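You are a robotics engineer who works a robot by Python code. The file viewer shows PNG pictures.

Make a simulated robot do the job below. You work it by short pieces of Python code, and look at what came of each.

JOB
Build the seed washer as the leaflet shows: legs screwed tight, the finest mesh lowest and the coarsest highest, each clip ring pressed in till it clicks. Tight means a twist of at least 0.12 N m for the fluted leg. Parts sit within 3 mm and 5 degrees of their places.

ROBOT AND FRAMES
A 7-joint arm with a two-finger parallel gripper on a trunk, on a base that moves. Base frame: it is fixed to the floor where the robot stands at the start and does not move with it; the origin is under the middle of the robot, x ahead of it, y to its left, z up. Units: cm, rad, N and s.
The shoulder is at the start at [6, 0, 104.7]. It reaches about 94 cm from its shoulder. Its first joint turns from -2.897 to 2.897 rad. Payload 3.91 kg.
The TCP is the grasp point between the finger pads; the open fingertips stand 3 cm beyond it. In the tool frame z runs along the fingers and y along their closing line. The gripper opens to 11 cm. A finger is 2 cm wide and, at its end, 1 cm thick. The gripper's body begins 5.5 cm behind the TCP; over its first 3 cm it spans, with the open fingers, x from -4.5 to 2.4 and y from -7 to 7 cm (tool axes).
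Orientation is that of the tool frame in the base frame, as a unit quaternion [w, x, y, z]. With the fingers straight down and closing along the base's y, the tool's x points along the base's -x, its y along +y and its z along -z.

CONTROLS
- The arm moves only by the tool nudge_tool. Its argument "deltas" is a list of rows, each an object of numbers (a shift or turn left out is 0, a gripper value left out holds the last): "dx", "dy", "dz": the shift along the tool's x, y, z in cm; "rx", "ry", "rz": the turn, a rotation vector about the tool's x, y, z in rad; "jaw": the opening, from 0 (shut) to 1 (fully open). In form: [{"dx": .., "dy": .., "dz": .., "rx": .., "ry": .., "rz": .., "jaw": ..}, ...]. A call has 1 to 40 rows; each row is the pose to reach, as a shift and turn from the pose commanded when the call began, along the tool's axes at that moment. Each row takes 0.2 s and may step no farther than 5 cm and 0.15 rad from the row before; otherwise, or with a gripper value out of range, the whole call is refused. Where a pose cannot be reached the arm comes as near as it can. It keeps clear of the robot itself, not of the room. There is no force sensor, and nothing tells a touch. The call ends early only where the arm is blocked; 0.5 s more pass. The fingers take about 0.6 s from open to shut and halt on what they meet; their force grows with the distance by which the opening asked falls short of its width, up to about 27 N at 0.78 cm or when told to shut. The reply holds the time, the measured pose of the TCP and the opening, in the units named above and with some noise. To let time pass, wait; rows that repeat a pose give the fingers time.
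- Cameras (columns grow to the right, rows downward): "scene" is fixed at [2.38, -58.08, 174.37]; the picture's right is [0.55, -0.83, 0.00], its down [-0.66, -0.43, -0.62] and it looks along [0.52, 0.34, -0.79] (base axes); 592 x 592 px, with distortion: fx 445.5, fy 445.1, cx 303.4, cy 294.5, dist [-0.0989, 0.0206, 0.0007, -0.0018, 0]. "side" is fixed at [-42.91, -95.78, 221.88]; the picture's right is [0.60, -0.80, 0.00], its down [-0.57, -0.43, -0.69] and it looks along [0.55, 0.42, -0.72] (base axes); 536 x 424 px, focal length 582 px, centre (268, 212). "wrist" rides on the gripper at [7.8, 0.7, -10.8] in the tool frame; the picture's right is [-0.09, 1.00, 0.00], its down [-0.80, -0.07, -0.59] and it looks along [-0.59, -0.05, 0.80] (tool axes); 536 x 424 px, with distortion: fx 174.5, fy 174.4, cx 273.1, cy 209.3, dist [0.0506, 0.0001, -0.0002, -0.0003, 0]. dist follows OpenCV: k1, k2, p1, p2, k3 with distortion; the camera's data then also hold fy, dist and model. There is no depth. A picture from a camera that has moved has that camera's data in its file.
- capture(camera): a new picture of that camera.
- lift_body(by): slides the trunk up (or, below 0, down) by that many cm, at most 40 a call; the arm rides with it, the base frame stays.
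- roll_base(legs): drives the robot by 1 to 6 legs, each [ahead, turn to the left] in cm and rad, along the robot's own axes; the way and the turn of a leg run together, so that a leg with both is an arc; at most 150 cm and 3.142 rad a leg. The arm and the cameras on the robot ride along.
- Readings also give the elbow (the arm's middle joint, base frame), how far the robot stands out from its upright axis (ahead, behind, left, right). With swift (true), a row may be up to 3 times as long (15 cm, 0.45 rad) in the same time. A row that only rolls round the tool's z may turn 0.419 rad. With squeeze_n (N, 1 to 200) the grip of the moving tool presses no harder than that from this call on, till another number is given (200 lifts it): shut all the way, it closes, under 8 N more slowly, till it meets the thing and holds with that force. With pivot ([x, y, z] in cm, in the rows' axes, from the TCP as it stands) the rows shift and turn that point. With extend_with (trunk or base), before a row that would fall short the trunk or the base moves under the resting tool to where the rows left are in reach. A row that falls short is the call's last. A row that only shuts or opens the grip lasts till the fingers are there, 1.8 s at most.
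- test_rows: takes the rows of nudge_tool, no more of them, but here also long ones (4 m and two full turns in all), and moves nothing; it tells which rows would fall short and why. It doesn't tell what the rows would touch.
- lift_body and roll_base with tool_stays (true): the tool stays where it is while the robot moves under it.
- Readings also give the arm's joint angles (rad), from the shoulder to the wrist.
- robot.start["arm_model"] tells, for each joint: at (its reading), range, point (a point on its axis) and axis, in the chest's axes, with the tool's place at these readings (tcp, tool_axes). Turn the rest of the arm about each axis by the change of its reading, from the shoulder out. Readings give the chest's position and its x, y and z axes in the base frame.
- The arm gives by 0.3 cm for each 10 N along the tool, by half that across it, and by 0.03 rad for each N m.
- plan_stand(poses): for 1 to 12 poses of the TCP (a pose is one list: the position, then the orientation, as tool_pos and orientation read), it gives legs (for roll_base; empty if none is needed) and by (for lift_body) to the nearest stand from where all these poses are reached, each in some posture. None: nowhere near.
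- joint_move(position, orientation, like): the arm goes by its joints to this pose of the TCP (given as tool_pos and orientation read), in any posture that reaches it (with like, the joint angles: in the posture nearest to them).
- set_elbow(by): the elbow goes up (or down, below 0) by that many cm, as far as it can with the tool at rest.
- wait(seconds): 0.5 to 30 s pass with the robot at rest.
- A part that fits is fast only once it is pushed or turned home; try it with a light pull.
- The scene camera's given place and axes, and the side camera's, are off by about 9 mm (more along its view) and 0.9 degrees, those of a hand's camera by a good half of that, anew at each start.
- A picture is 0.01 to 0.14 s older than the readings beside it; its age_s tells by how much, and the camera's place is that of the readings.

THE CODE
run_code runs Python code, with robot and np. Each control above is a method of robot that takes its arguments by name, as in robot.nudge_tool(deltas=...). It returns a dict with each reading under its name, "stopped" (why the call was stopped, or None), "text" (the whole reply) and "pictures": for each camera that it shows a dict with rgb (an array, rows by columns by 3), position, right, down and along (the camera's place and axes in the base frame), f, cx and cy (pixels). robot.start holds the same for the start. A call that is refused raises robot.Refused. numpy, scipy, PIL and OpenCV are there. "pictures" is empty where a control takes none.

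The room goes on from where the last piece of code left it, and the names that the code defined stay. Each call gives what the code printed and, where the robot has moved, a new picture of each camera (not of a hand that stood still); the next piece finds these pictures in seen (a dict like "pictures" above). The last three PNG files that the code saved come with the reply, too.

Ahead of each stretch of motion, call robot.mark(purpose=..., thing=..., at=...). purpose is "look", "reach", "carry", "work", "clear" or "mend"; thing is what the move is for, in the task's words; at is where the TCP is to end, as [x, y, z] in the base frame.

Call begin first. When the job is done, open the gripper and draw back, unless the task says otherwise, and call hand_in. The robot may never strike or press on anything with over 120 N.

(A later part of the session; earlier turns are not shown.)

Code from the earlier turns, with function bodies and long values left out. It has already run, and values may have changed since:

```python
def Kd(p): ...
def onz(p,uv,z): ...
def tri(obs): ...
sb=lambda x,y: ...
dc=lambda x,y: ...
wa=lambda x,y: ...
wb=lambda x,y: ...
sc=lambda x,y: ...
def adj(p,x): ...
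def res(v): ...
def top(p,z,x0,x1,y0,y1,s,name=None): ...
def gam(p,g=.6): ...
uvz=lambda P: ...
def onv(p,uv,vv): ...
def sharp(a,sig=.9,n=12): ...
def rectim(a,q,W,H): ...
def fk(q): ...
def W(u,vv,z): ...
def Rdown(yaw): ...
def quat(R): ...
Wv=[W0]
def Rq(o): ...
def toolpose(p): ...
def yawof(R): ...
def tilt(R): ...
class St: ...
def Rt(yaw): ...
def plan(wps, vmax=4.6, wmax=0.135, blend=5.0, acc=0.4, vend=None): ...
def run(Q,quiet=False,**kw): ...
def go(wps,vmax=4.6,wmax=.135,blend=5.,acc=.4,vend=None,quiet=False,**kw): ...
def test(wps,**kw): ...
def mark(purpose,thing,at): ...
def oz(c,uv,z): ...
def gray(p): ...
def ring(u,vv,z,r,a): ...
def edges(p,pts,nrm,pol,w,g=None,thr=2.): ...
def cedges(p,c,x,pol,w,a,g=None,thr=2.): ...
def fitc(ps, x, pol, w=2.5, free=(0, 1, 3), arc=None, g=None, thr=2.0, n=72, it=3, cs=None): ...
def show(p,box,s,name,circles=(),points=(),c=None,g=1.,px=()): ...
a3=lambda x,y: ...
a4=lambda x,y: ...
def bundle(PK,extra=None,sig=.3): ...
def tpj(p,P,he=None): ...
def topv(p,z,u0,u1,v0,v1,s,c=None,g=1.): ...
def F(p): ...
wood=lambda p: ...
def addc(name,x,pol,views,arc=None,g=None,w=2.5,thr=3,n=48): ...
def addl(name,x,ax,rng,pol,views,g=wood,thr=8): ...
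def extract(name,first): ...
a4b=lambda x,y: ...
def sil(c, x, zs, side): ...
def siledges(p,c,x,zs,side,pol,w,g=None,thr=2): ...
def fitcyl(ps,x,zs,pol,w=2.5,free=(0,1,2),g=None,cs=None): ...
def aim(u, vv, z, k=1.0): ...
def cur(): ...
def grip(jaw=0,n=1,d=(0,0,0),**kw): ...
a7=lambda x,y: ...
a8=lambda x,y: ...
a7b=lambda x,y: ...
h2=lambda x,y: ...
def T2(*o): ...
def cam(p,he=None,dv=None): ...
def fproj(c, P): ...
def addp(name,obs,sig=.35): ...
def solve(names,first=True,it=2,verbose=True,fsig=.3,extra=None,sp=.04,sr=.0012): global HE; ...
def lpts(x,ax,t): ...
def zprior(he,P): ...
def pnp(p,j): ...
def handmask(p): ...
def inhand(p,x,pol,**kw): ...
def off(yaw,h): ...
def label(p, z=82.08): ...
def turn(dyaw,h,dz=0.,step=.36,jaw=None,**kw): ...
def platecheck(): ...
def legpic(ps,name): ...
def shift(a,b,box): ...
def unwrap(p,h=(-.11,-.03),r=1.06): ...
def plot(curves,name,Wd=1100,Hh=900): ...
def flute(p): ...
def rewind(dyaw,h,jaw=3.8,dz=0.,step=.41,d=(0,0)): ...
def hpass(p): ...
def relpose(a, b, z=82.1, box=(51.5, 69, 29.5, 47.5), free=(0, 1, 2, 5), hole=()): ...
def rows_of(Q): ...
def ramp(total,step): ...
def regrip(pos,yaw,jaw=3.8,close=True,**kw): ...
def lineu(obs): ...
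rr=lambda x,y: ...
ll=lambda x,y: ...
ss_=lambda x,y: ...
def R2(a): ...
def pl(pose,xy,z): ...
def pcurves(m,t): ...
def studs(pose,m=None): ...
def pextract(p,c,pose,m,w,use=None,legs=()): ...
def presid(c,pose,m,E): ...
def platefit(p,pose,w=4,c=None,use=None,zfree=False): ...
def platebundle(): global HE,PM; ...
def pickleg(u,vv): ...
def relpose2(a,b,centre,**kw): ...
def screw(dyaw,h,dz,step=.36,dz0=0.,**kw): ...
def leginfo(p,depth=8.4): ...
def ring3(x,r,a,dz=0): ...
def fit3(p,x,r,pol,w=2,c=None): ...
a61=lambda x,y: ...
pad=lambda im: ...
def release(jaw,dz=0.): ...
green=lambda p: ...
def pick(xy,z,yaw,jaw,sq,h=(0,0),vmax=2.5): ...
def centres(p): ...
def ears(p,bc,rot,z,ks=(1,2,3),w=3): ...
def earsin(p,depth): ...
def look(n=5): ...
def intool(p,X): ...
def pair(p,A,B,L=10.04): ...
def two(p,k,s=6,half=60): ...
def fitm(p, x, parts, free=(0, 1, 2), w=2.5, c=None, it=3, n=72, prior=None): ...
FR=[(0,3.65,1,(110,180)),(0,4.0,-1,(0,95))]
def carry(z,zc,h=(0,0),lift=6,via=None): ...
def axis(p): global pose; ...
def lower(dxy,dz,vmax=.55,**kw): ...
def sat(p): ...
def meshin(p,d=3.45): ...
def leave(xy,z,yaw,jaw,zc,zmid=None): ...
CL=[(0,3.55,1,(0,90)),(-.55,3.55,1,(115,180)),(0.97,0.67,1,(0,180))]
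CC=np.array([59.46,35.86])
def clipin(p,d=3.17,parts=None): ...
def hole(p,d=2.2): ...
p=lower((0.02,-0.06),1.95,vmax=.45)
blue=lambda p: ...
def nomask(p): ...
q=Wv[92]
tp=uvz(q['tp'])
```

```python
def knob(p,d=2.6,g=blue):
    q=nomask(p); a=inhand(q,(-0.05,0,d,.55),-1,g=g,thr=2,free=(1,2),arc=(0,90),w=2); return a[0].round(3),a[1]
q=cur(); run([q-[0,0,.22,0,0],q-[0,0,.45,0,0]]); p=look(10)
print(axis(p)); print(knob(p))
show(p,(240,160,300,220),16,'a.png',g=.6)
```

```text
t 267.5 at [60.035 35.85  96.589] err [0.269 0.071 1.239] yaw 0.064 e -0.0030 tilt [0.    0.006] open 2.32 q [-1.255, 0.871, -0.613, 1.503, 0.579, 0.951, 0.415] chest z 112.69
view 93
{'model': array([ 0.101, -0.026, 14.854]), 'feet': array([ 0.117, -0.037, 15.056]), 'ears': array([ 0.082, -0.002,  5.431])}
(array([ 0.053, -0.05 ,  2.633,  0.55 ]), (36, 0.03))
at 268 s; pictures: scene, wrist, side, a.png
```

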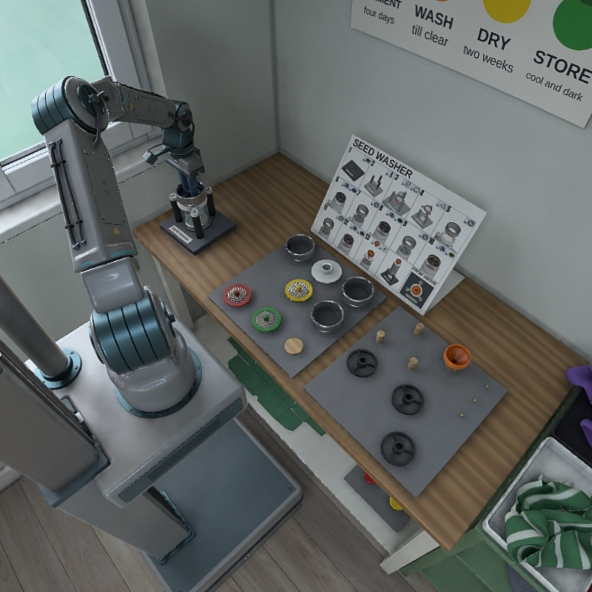

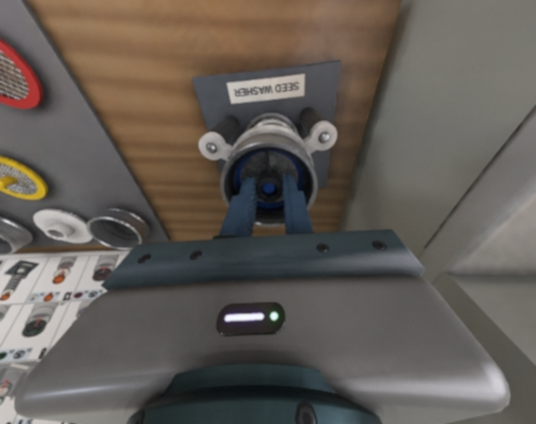

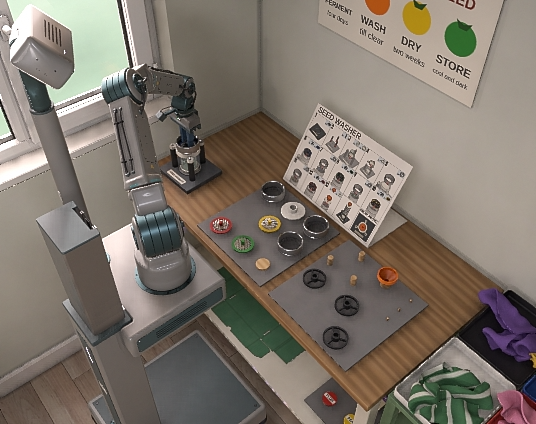

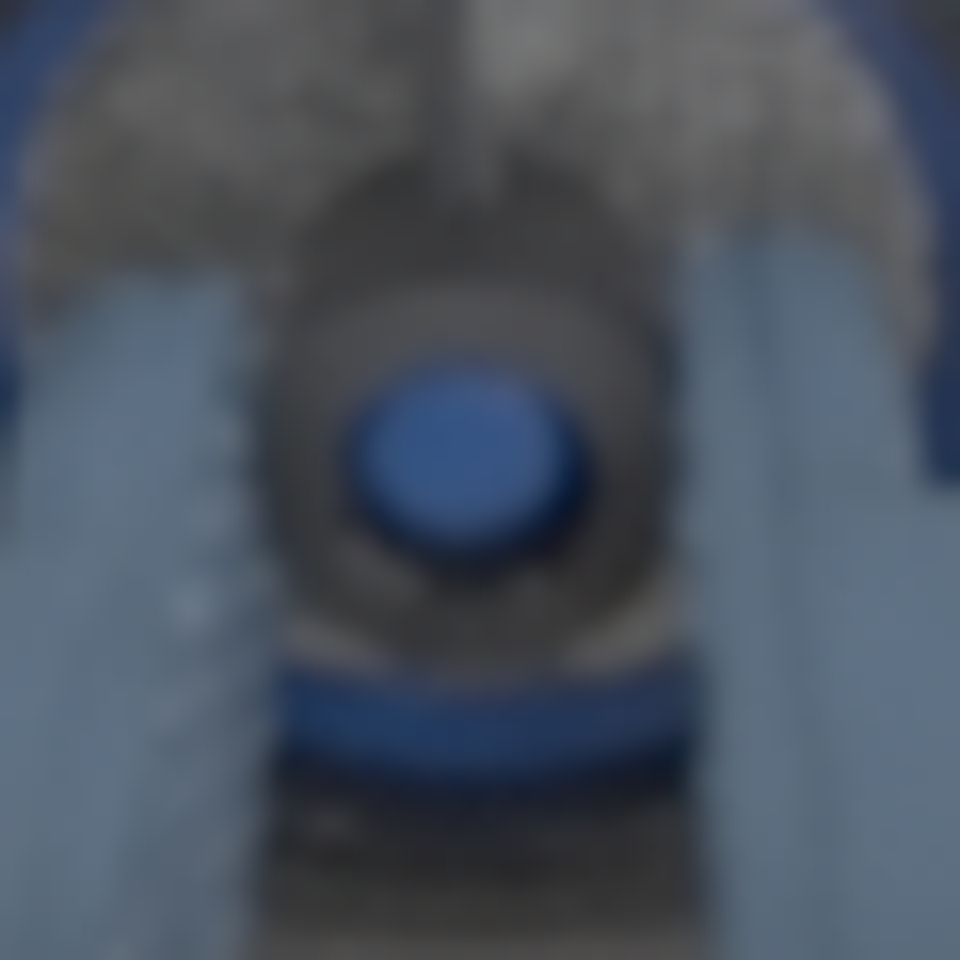

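```python
for i,xy in ((89,(51.65,-47.7)),(88,(51.65,-47.7)),(83,(52.77,-31.1))):
    q=Wv[i]; x=fitm(q,(*xy,81.4),CL,w=5); x=fitm(q,x,CL); print(i,x,fitm.q)
    for nm,xx,pol,arc in (('inner bottom far',(x[0],x[1],x[2]-.6,3.05),-1,(10,60)),('inner top far',(*x,3.05),1,(10,60)),('outer bottom near',(x[0],x[1],x[2]-.55,3.55),1,(125,180))):
        try: y=fitc(q,xx,pol,free=(2,) if 'bottom' in nm else (3,),arc=arc,w=3); print('  ',nm,y[2]-x[2],y[3],fitc.q)
        except Exception as e: print(nm,e)
    if i==89: show(q,(10,130,145,225),8,'a.png',g=.55,circles=[(*x,3.05),(x[0],x[1],x[2]-.8,3.05)]); show(q,(10,130,145,225),8,'b.png',g=.55)
```

```text
89 [ 51.589 -47.235  81.524] [(36, 0.22, 0.22), (26, -0.46, 0.51), (72, 0.14, 0.24)]
   inner bottom far -0.7067161277496439 3.05 (15, 0.29)
   inner top far 0.0 3.0614896983261857 (20, 0.14)
   outer bottom near -0.6049773223432169 3.55 (22, 0.16)
88 [ 51.507 -47.296  81.707] [(36, 0.1, 0.1), (26, -0.35, 0.35), (72, 0.11, 0.17)]
   inner bottom far -0.6810071966946509 3.05 (20, 0.18)
   inner top far 0.0 3.0677805942080663 (20, 0.15)
   outer bottom near -0.6028630379695414 3.55 (22, 0.14)
83 [ 52.623 -30.805  81.617] [(36, 0.18, 0.18), (26, -0.37, 0.39), (72, 0.17, 0.18)]
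   inner bottom far -0.708273359017042 3.05 (16, 0.29)
   inner top far 0.0 3.0514780504125825 (20, 0.14)
   outer bottom near -0.6000563577290023 3.55 (22, 0.15)
at 268 s; pictures: a.png, b.png
```

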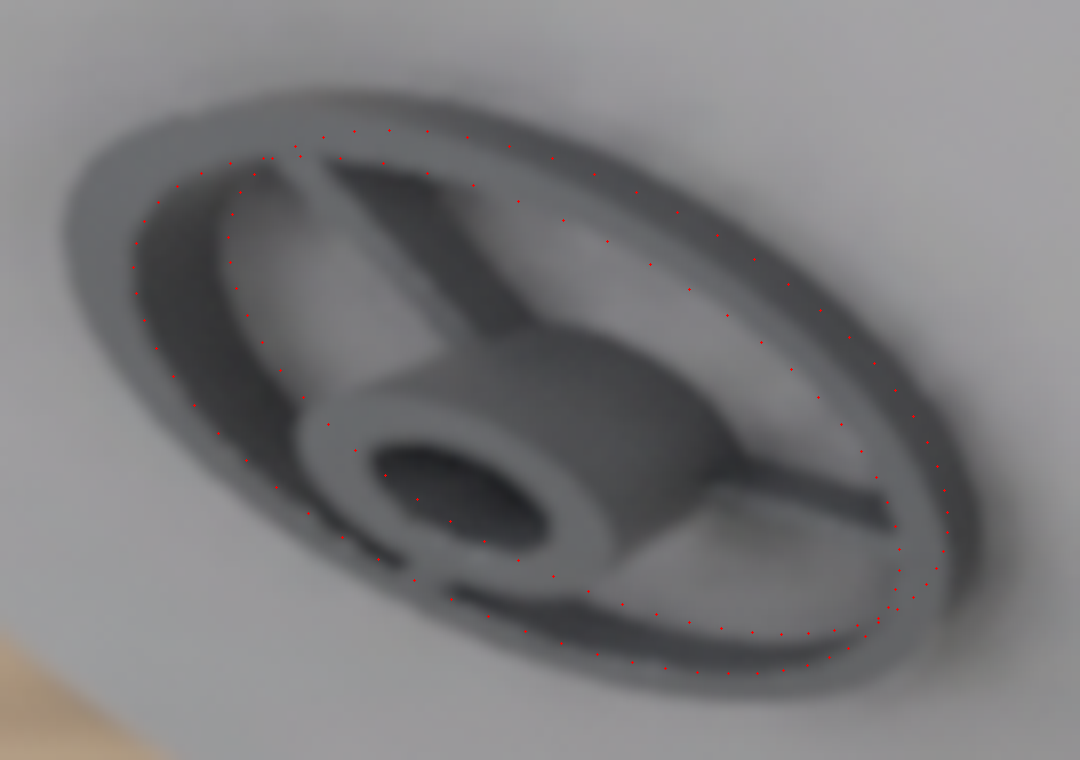

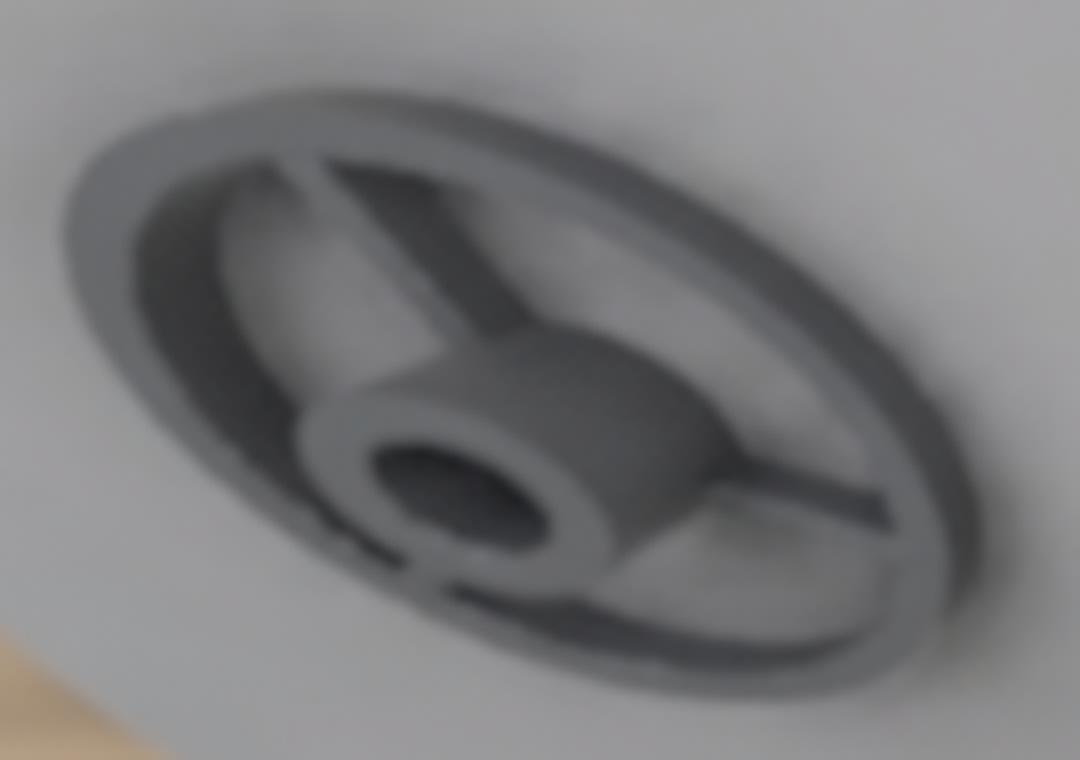

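```python
def fr(p,d):
    tp=uvz(p['tp']); x=fitm(p,(tp[0]-.05,tp[1],tp[2]-d),FR,w=3); return intool(p,x).round(3),fitm.q
print('before',fr(Wv[93],2.0))
q=cur(); print(q); run([np.r_[q[:2],z,q[3:]] for z in (95.9,96.5,96.8,97.05)]); p=look(10)
print(axis(p)); print(knob(p),fr(p,2.1))
show(p,(190,90,350,250),6,'a.png',g=.7)
```

```text
before (array([0.112, 0.021, 1.846]), [(28, -0.02, 0.16), (21, -0.06, 0.2)])
[59.766 35.779 95.35   0.064  0.   ]
t 268.7 at [59.972 35.82  97.269] err [0.207 0.041 0.219] yaw 0.064 e -0.0029 tilt [-0.001  0.005] open 2.32 q [-1.255, 0.857, -0.614, 1.508, 0.571, 0.958, 0.419] chest z 112.57
view 94
{'model': array([ 0.202,  0.074, 15.543]), 'feet': array([ 0.24 ,  0.062, 15.598]), 'ears': array([0.201, 0.086, 5.93 ])}
(array([ 0.05 , -0.05 ,  2.638,  0.55 ]), (36, 0.05)) (array([0.109, 0.017, 1.858]), [(28, -0.03, 0.12), (20, 0.01, 0.25)])
at 269 s; pictures: scene, wrist, side, a.png
```

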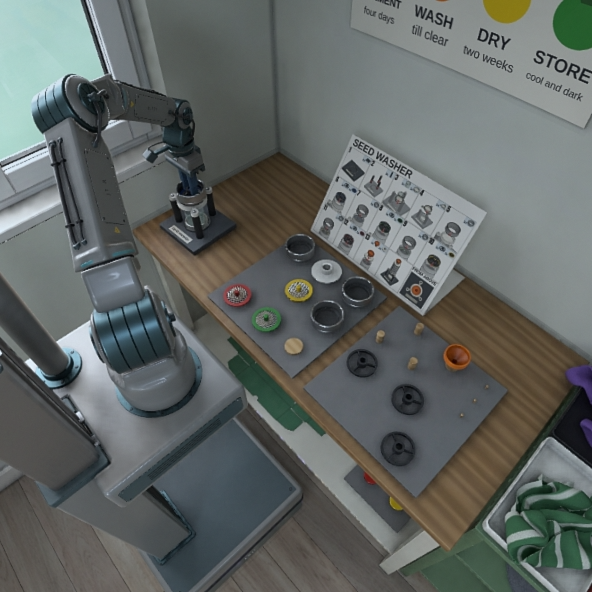

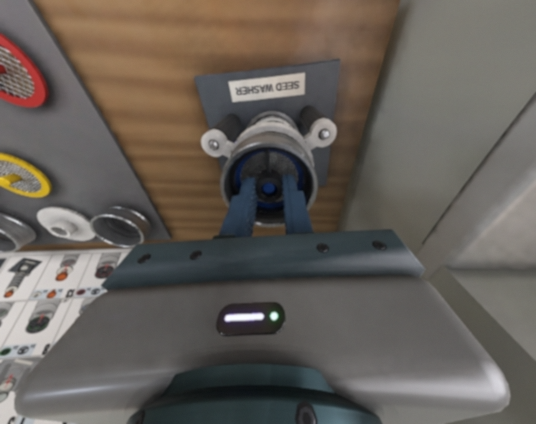

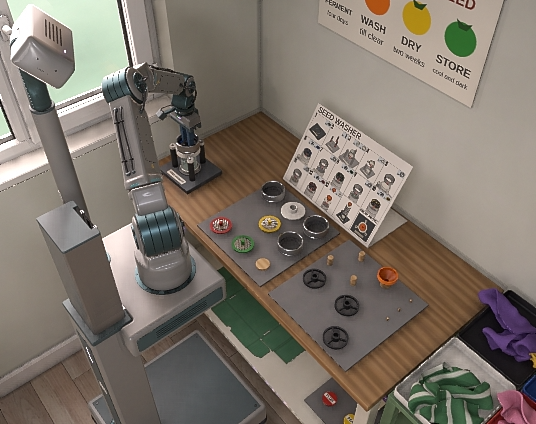

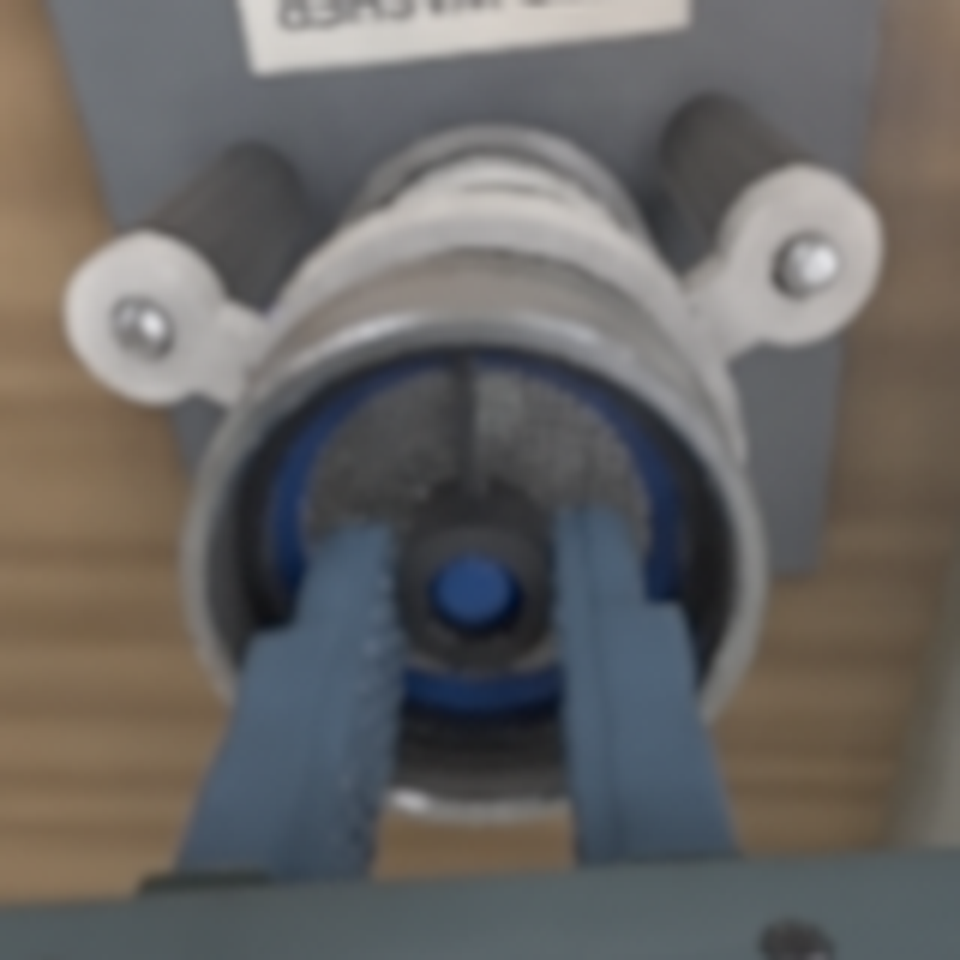

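```python
p=lower((0.07,0.04),0.7,vmax=.4)
print(axis(p)); print(knob(p),fr(p,1.9))
```

```text
t 269.7 at [59.89  35.901 96.682] err [0.196 0.087 0.332] yaw 0.064 e -0.0029 tilt [0.    0.005] open 2.32 q [-1.255, 0.866, -0.609, 1.51, 0.574, 0.948, 0.419] chest z 112.58
view 95
{'model': array([ 0.107, -0.005, 14.948]), 'feet': array([ 0.141, -0.006, 15.018]), 'ears': array([0.09 , 0.008, 5.414])}
(array([ 0.054, -0.051,  2.636,  0.55 ]), (36, 0.04)) (array([0.117, 0.016, 1.838]), [(28, -0.01, 0.11), (21, -0.01, 0.2)])
at 270 s; pictures: scene, wrist, side
```

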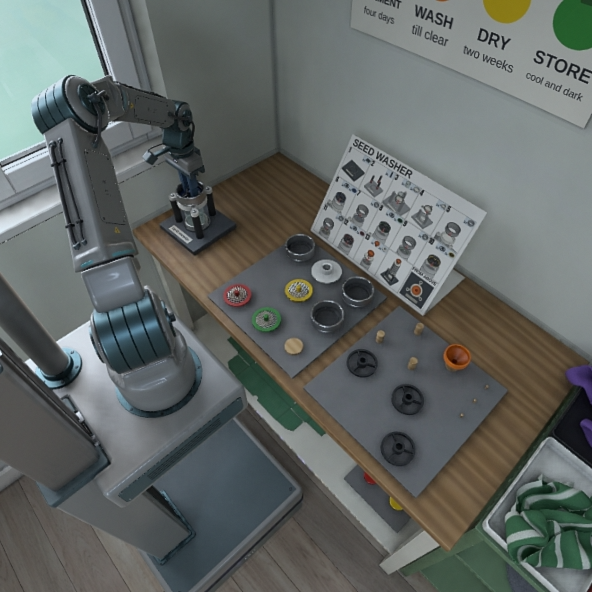

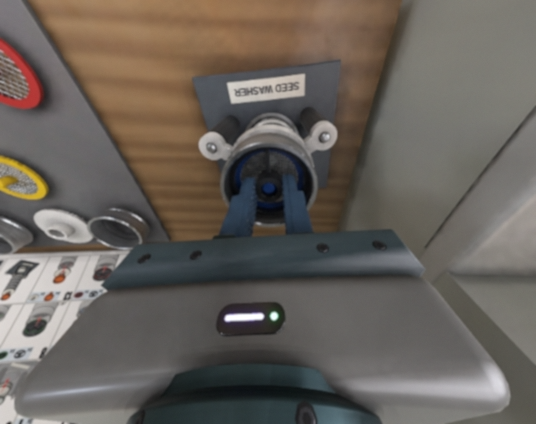

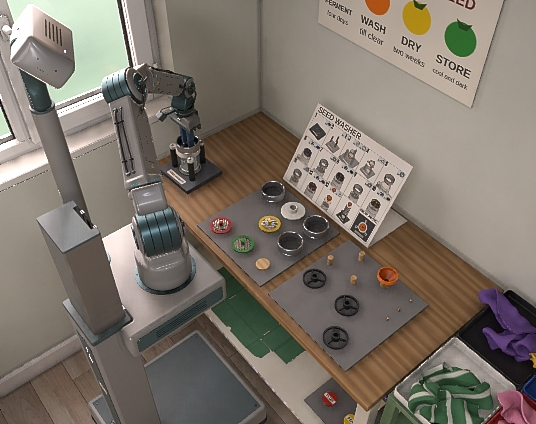

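```python
mark('clear','clip ring',(CC[0],CC[1],99.8))
release(3.2,0.15); p=look(6); print(axis(p),fr(p,1.9))
mark('reach','frame',(63.7,-14.3,84.9))
p=leave((63.5,-14.4),89.0,0,9.5,98.3)
x=fitm(p,(63.7,-14.3,83.85),FR,w=4); x=fitm(p,x,FR); print(x,fitm.q,intool(p,x))
show(p,(195,95,345,235),7,'a.png',g=.7,circles=[(*x,3.65),(*x,4.0)])
```

```text
view 96
{'model': array([ 0.119, -0.026, 14.96 ]), 'feet': array([ 0.138, -0.034, 15.091]), 'ears': array([ 0.121, -0.04 ,  5.417])} (array([ 0.215, -0.087,  1.81 ]), [(28, -0.01, 0.1), (16, -0.02, 0.36)])
t 273.6 at [ 63.54  -14.21   88.991] err [ 0.04   0.19  -0.009] yaw 0.000 e 0.0036 tilt [-0.001  0.005] open 9.46 q [-0.265, 0.7, -0.483, 2.152, 0.752, 0.463, -0.808] chest z 112.59
view 97
[ 63.679 -14.296  83.908] [(28, 0.06, 0.22), (38, -0.07, 0.34)] [-0.142 -0.11   5.082]
at 274 s; pictures: scene, wrist, side, a.png
```

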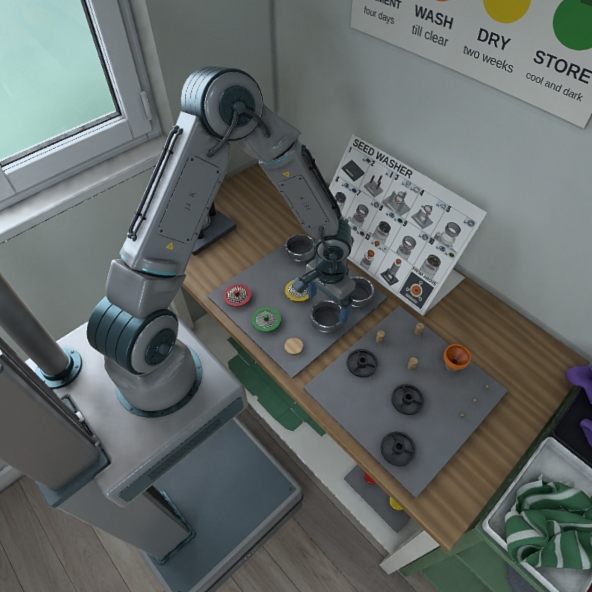

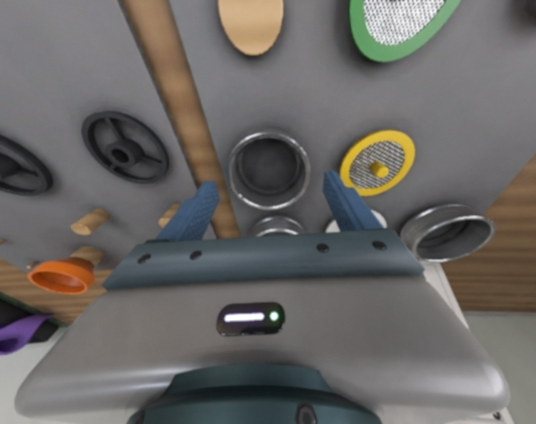

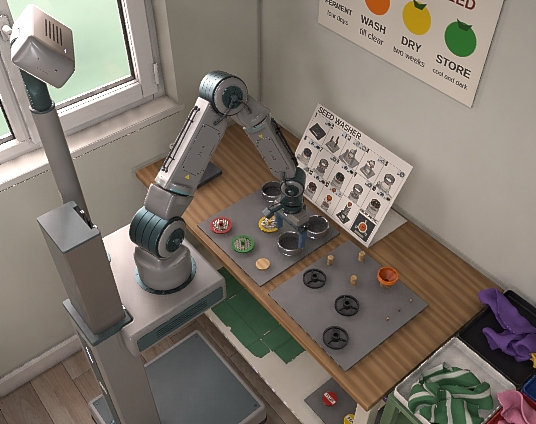

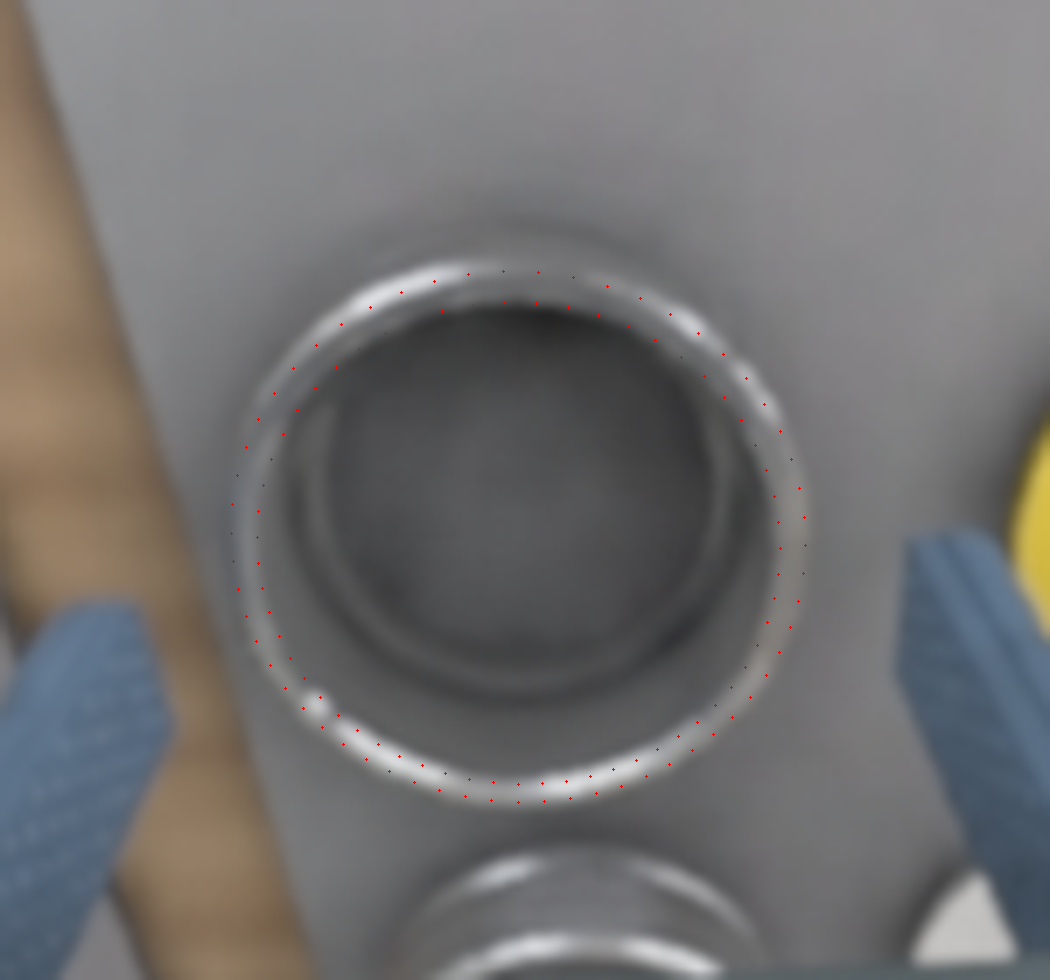

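```python
p=pick(x[:2],84.9,0,9.5,20)
print(fr(p,1.0)); print('first frame in hand was',fr(Wv[78],1.0),fr(Wv[79],1.0))
show(p,(205,125,335,245),8,'a.png',g=.7)
```

```text
t 275.7 at [ 63.7   -14.349  84.838] err [ 0.062  0.137 -0.071] yaw 0.000 e 0.0020 tilt [0.    0.004] open 8.13 q [-0.18, 0.787, -0.379, 2.129, 0.819, 0.374, -0.871] chest z 112.58
view 98
(array([0.119, 0.03 , 0.883]), [(28, 0.0, 0.15), (16, -0.02, 0.14)])
first frame in hand was (array([-0.009,  0.019,  0.906]), [(28, 0.07, 0.21), (15, -0.08, 0.19)]) (array([ 0.235, -0.162,  0.928]), [(27, 0.02, 0.15), (15, 0.23, 0.37)])
at 276 s; pictures: scene, wrist, side, a.png
```

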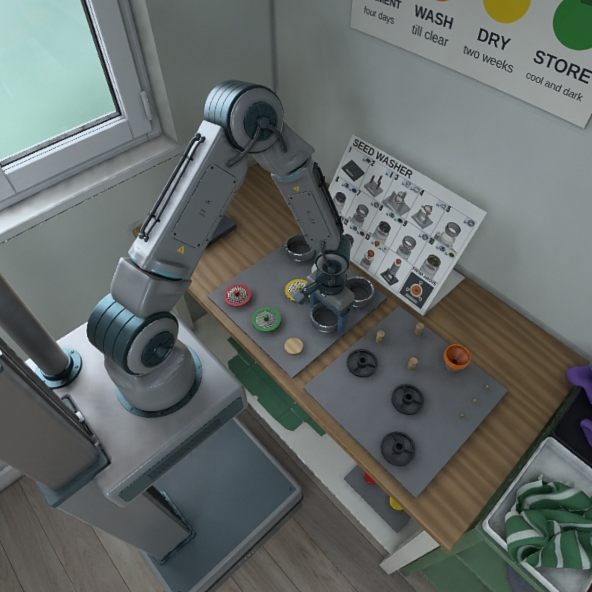

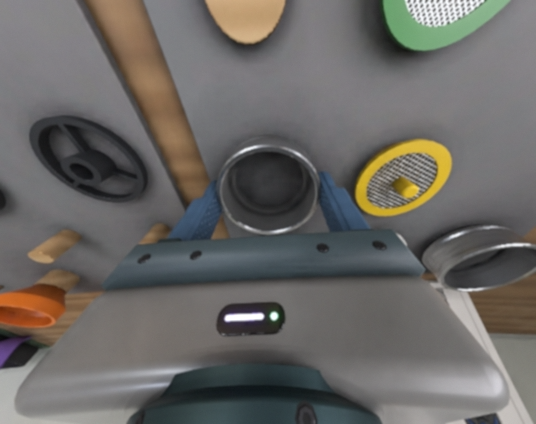

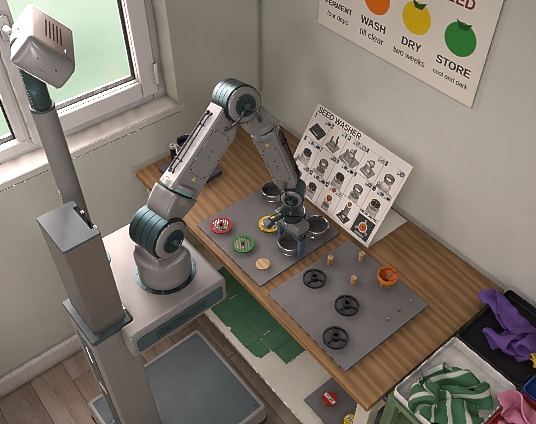

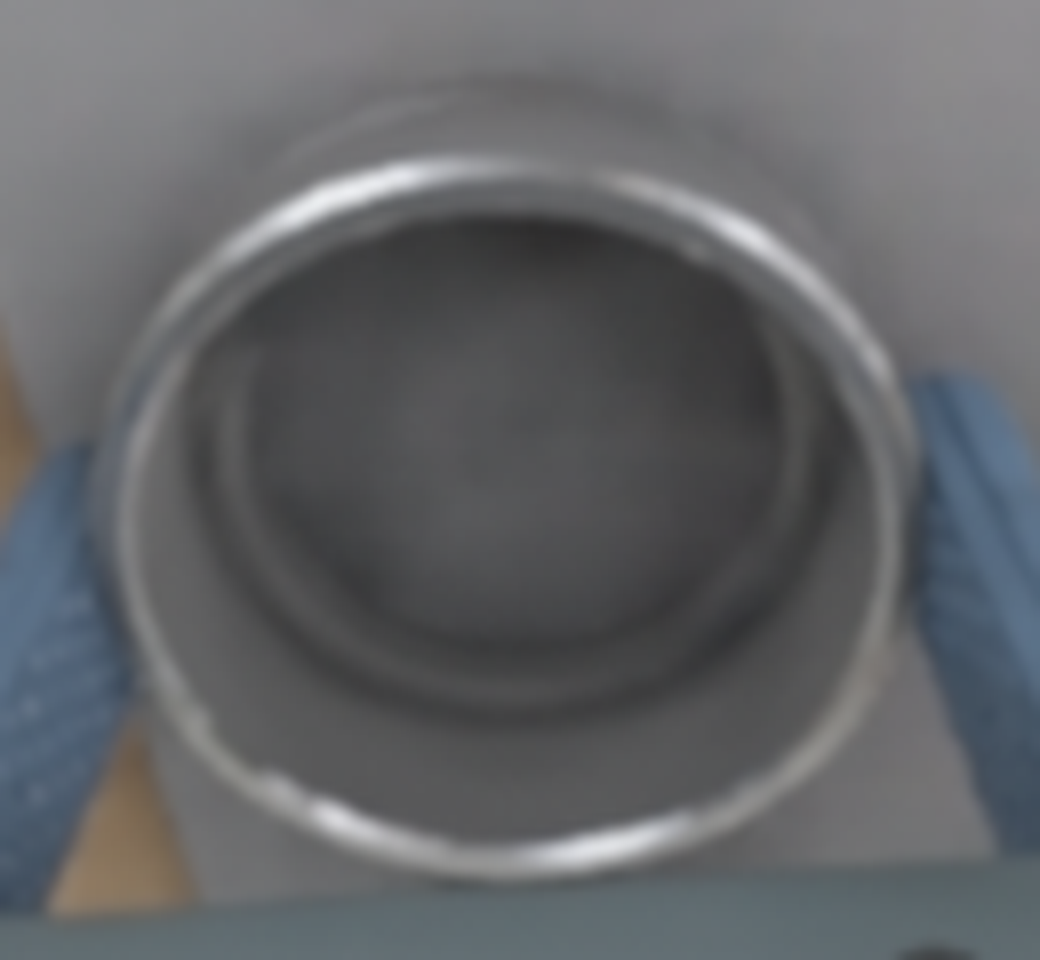

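```python
CC=np.array([59.56,35.86])
mark('carry','frame',(CC[0],CC[1],98.2))
p=carry(99.3,101.8,h=(0.15,0),lift=7)
print(axis(p)); print(fr(p,.9))
show(p,(190,90,350,250),6,'a.png',g=.7)
```

```text
t 279.3 at [60.02  35.962 99.643] err [0.31  0.093 0.343] yaw 0.064 e -0.0003 tilt [-0.002  0.005] open 8.12 q [-1.265, 0.826, -0.632, 1.491, 0.548, 1.004, 0.435] chest z 112.58
view 99
{'model': array([ 0.161, -0.078, 17.924]), 'feet': array([ 0.176, -0.102, 18.062]), 'ears': array([ 0.18 , -0.085,  8.332])}
(array([0.114, 0.079, 0.952]), [(28, 0.1, 0.35), (17, -0.02, 0.28)])
at 279 s; pictures: scene, wrist, side, a.png
```

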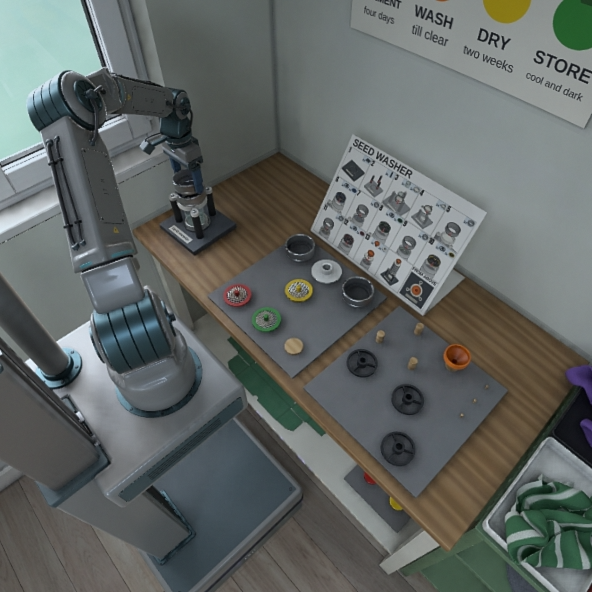

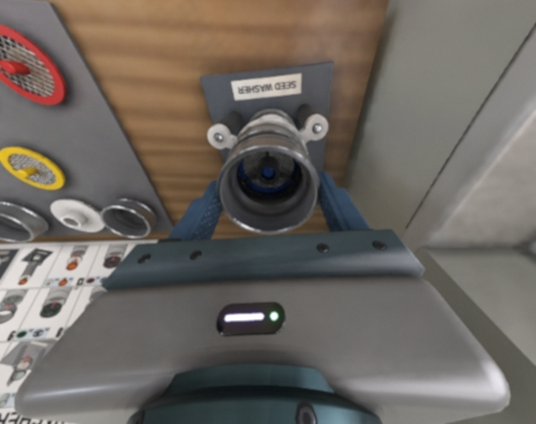

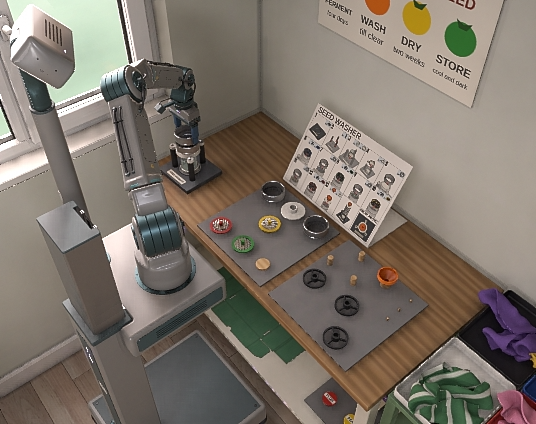

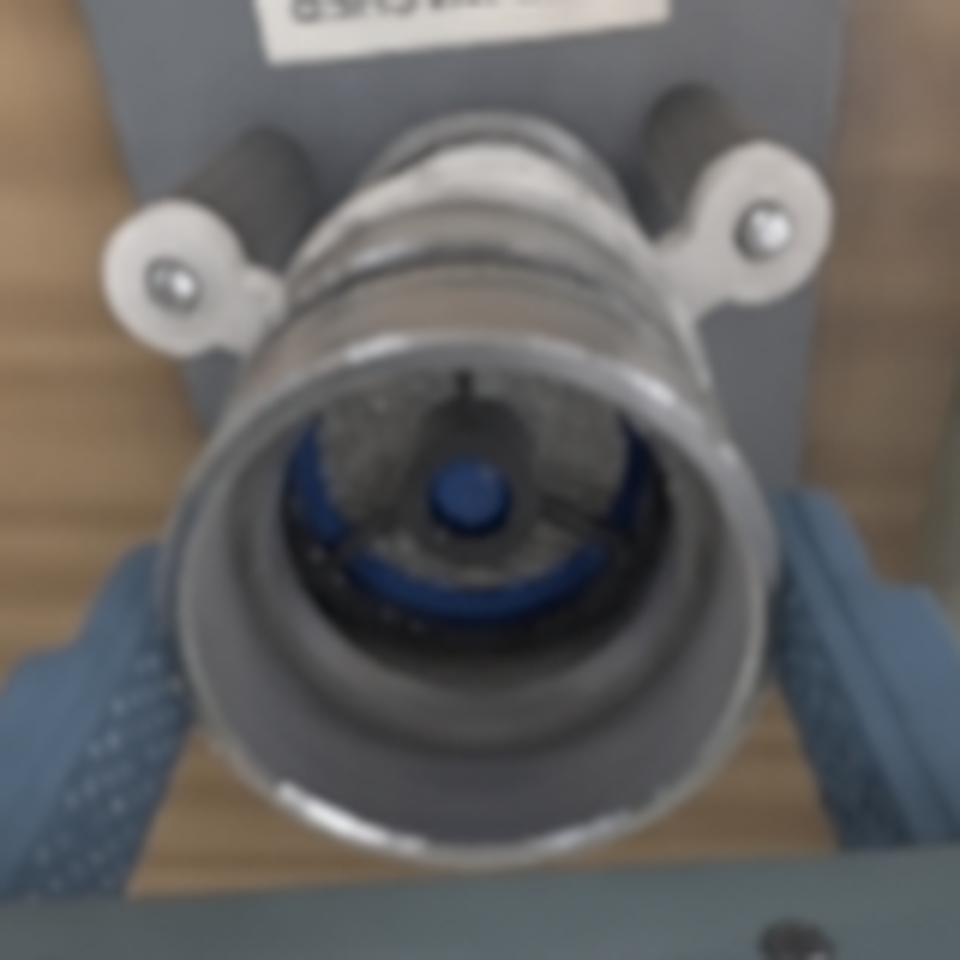

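```python
p=lower((0.0,-0.11),1.6)
print(axis(p)); print(fr(p,.9),knob(p,4.3))
show(p,(190,90,350,250),6,'a.png',g=.7)
```

```text
t 280.3 at [59.984 35.834 98.469] err [0.267 0.074 0.769] yaw 0.064 e -0.0027 tilt [0.    0.005] open 8.12 q [-1.258, 0.843, -0.62, 1.499, 0.555, 0.977, 0.428] chest z 112.75
view 100
{'model': array([ 0.197,  0.099, 16.742]), 'feet': array([ 0.233,  0.062, 16.769]), 'ears': array([0.208, 0.078, 7.075])}
(array([0.134, 0.094, 0.938]), [(25, 0.02, 0.36), (19, 0.02, 0.17)]) (array([ 0.052, -0.039,  4.607,  0.55 ]), (36, 0.05))
at 280 s; pictures: scene, wrist, side, a.png
```

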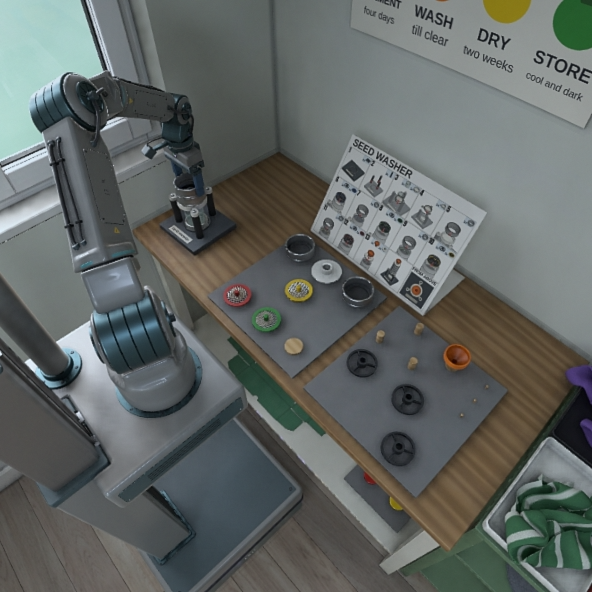

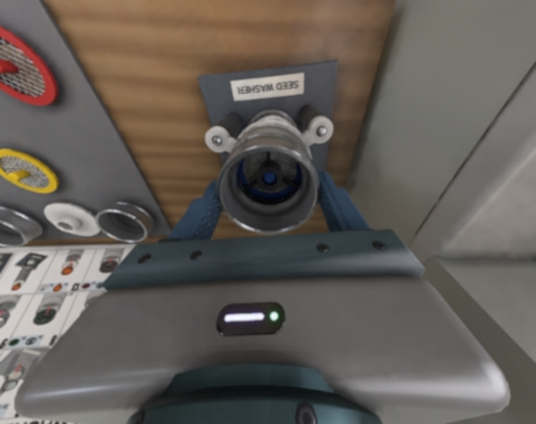

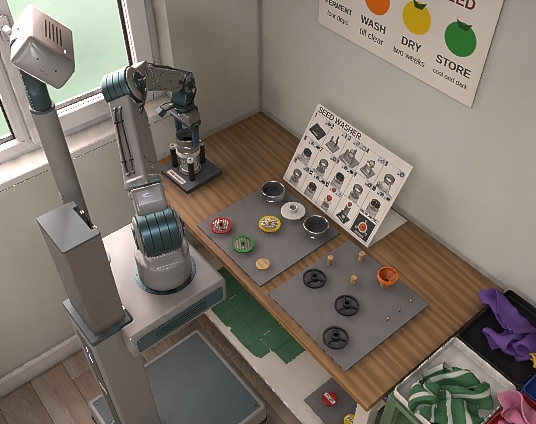

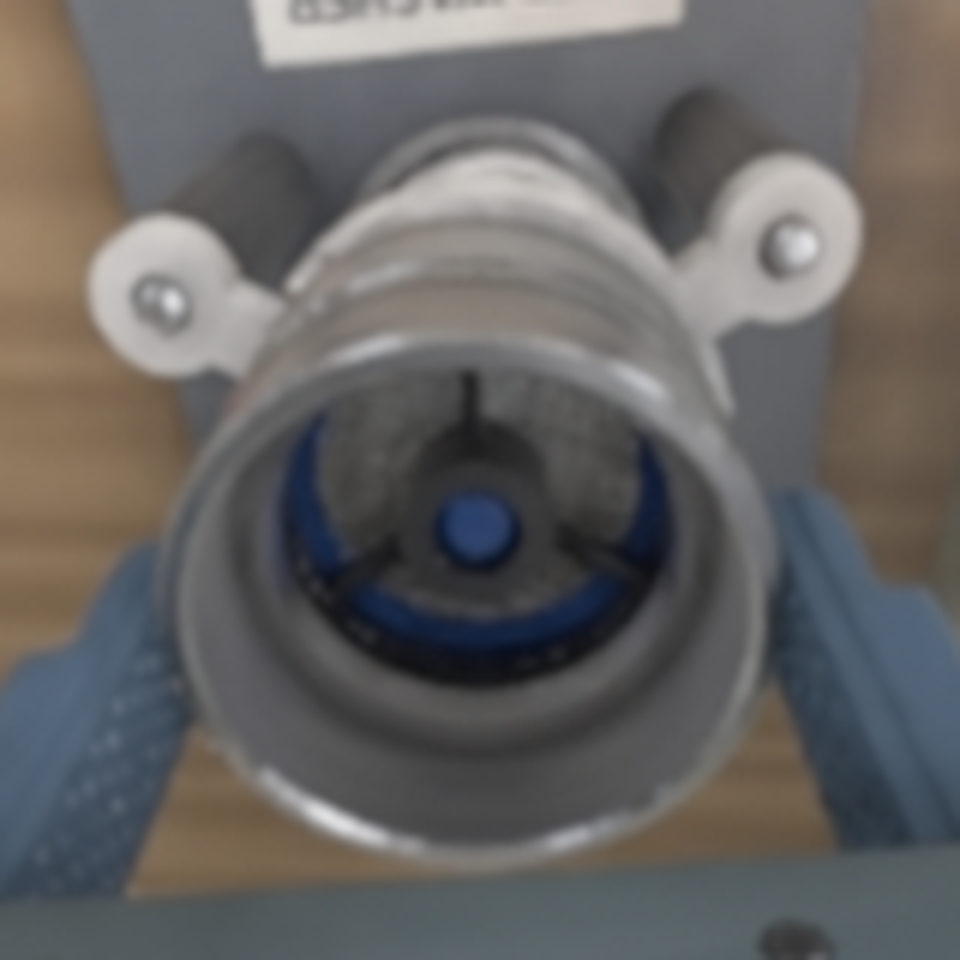

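```python
mark('clear','frame',(CC[0],CC[1],102.5))
release(9.3,0.4); p=look(6); print(axis(p),fr(p,.9))
mark('reach','green mesh',(52.5,-4.3,85.0))
p=leave((52.3,-4.4),88.2,0,3.0,101.0)
def meshfit(p,xy,z=81.65):
    q=nomask(p) if False else p
    a=fitc(q,(*xy,z,2.69),1,g=sat,thr=5,free=(0,1,2),w=4); a=fitc(q,a,1,g=sat,thr=5,free=(0,1,2)); qa=fitc.q
    b=fitc(q,(*a[:3],3.6),-1,g=sat,thr=5,free=(0,1,2)); print('inner',a,qa,intool(p,a),'outer',b,fitc.q); return a
x=meshfit(p,(52.5,-4.3))
show(p,(205,100,335,220),8,'a.png',g=.8,circles=[x,(*x[:3],3.6),(x[0],x[1],x[2]+1.35,.55)])
```

```text
view 101
{'model': array([ 0.211,  0.045, 16.461]), 'feet': array([ 0.243,  0.04 , 16.578]), 'ears': array([0.212, 0.041, 6.979])} (array([0.126, 0.037, 0.825]), [(26, 0.05, 0.35), (18, 0.0, 0.21)])
t 284.2 at [52.544 -4.245 88.22 ] err [0.244 0.155 0.02 ] yaw 0.000 e 0.0007 tilt [-0.003 -0.002] open 3.02 q [-0.367, 0.56, -0.239, 2.492, 0.881, 0.166, -0.703] chest z 112.55
view 102
inner [52.533 -4.362 81.674  2.69 ] (55, 0.08) [ 0.01  -0.11   6.565] outer [52.55  -4.38  81.603  3.6  ] (53, 0.08)
at 285 s; pictures: scene, wrist, side, a.png
```

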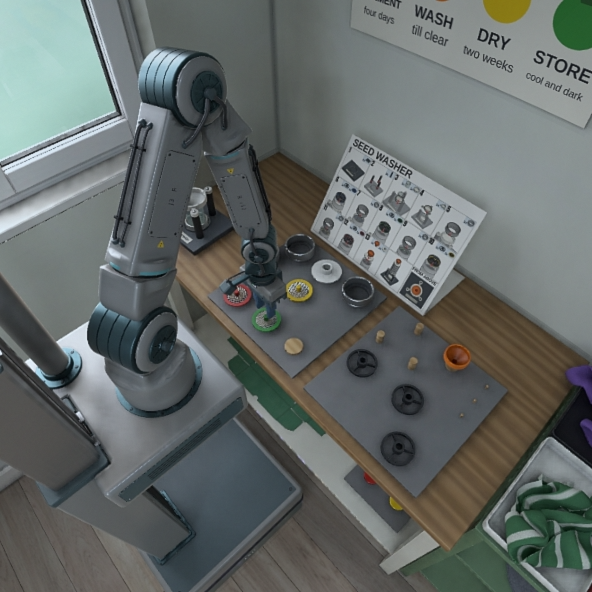

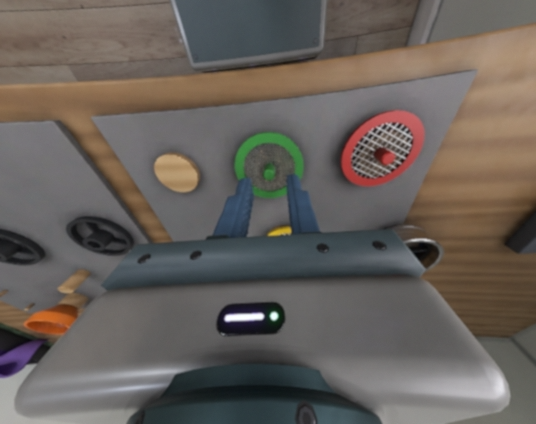

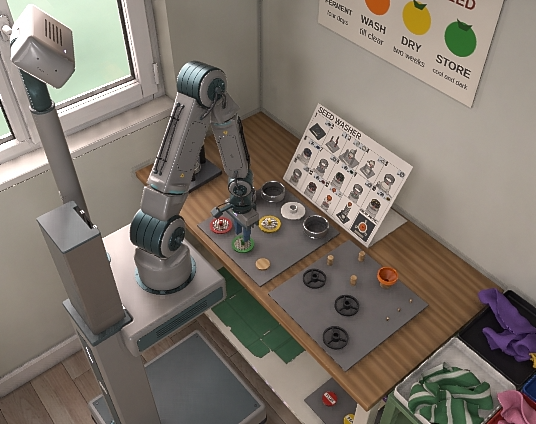

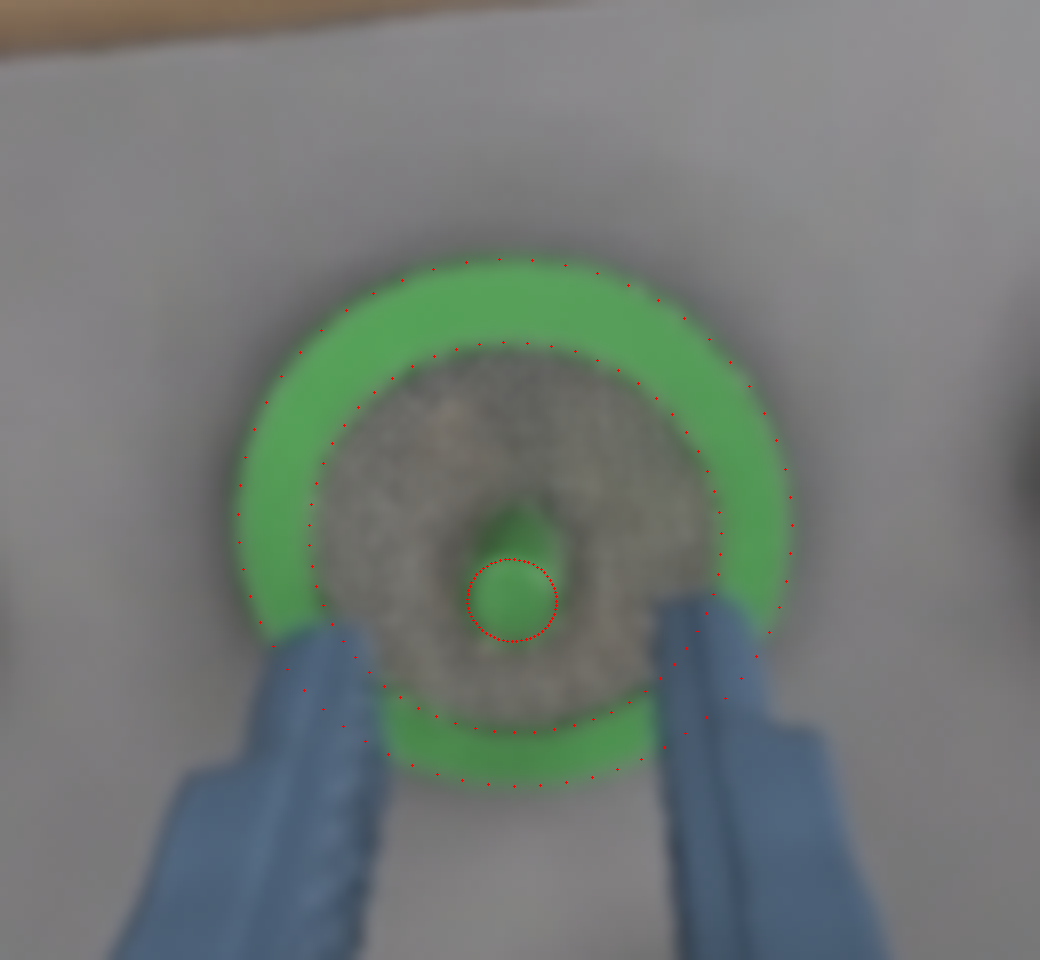

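```python
p=pick(x[:2],85.05,0,3.0,200)
print(meshin(p))
show(p,(205,115,335,235),8,'a.png',g=.8)
```

```text
t 286.8 at [52.375 -4.397 85.151] err [0.086 0.12  0.121] yaw 0.000 e -0.0003 tilt [0.    0.002] open 1.05 q [-0.141, 0.651, -0.003, 2.484, 0.93, 0.009, -0.782] chest z 112.55
view 103
(array([-0.058, -0.02 ,  3.376,  2.69 ]), (47, 0.1))
at 287 s; pictures: scene, wrist, side, a.png
```

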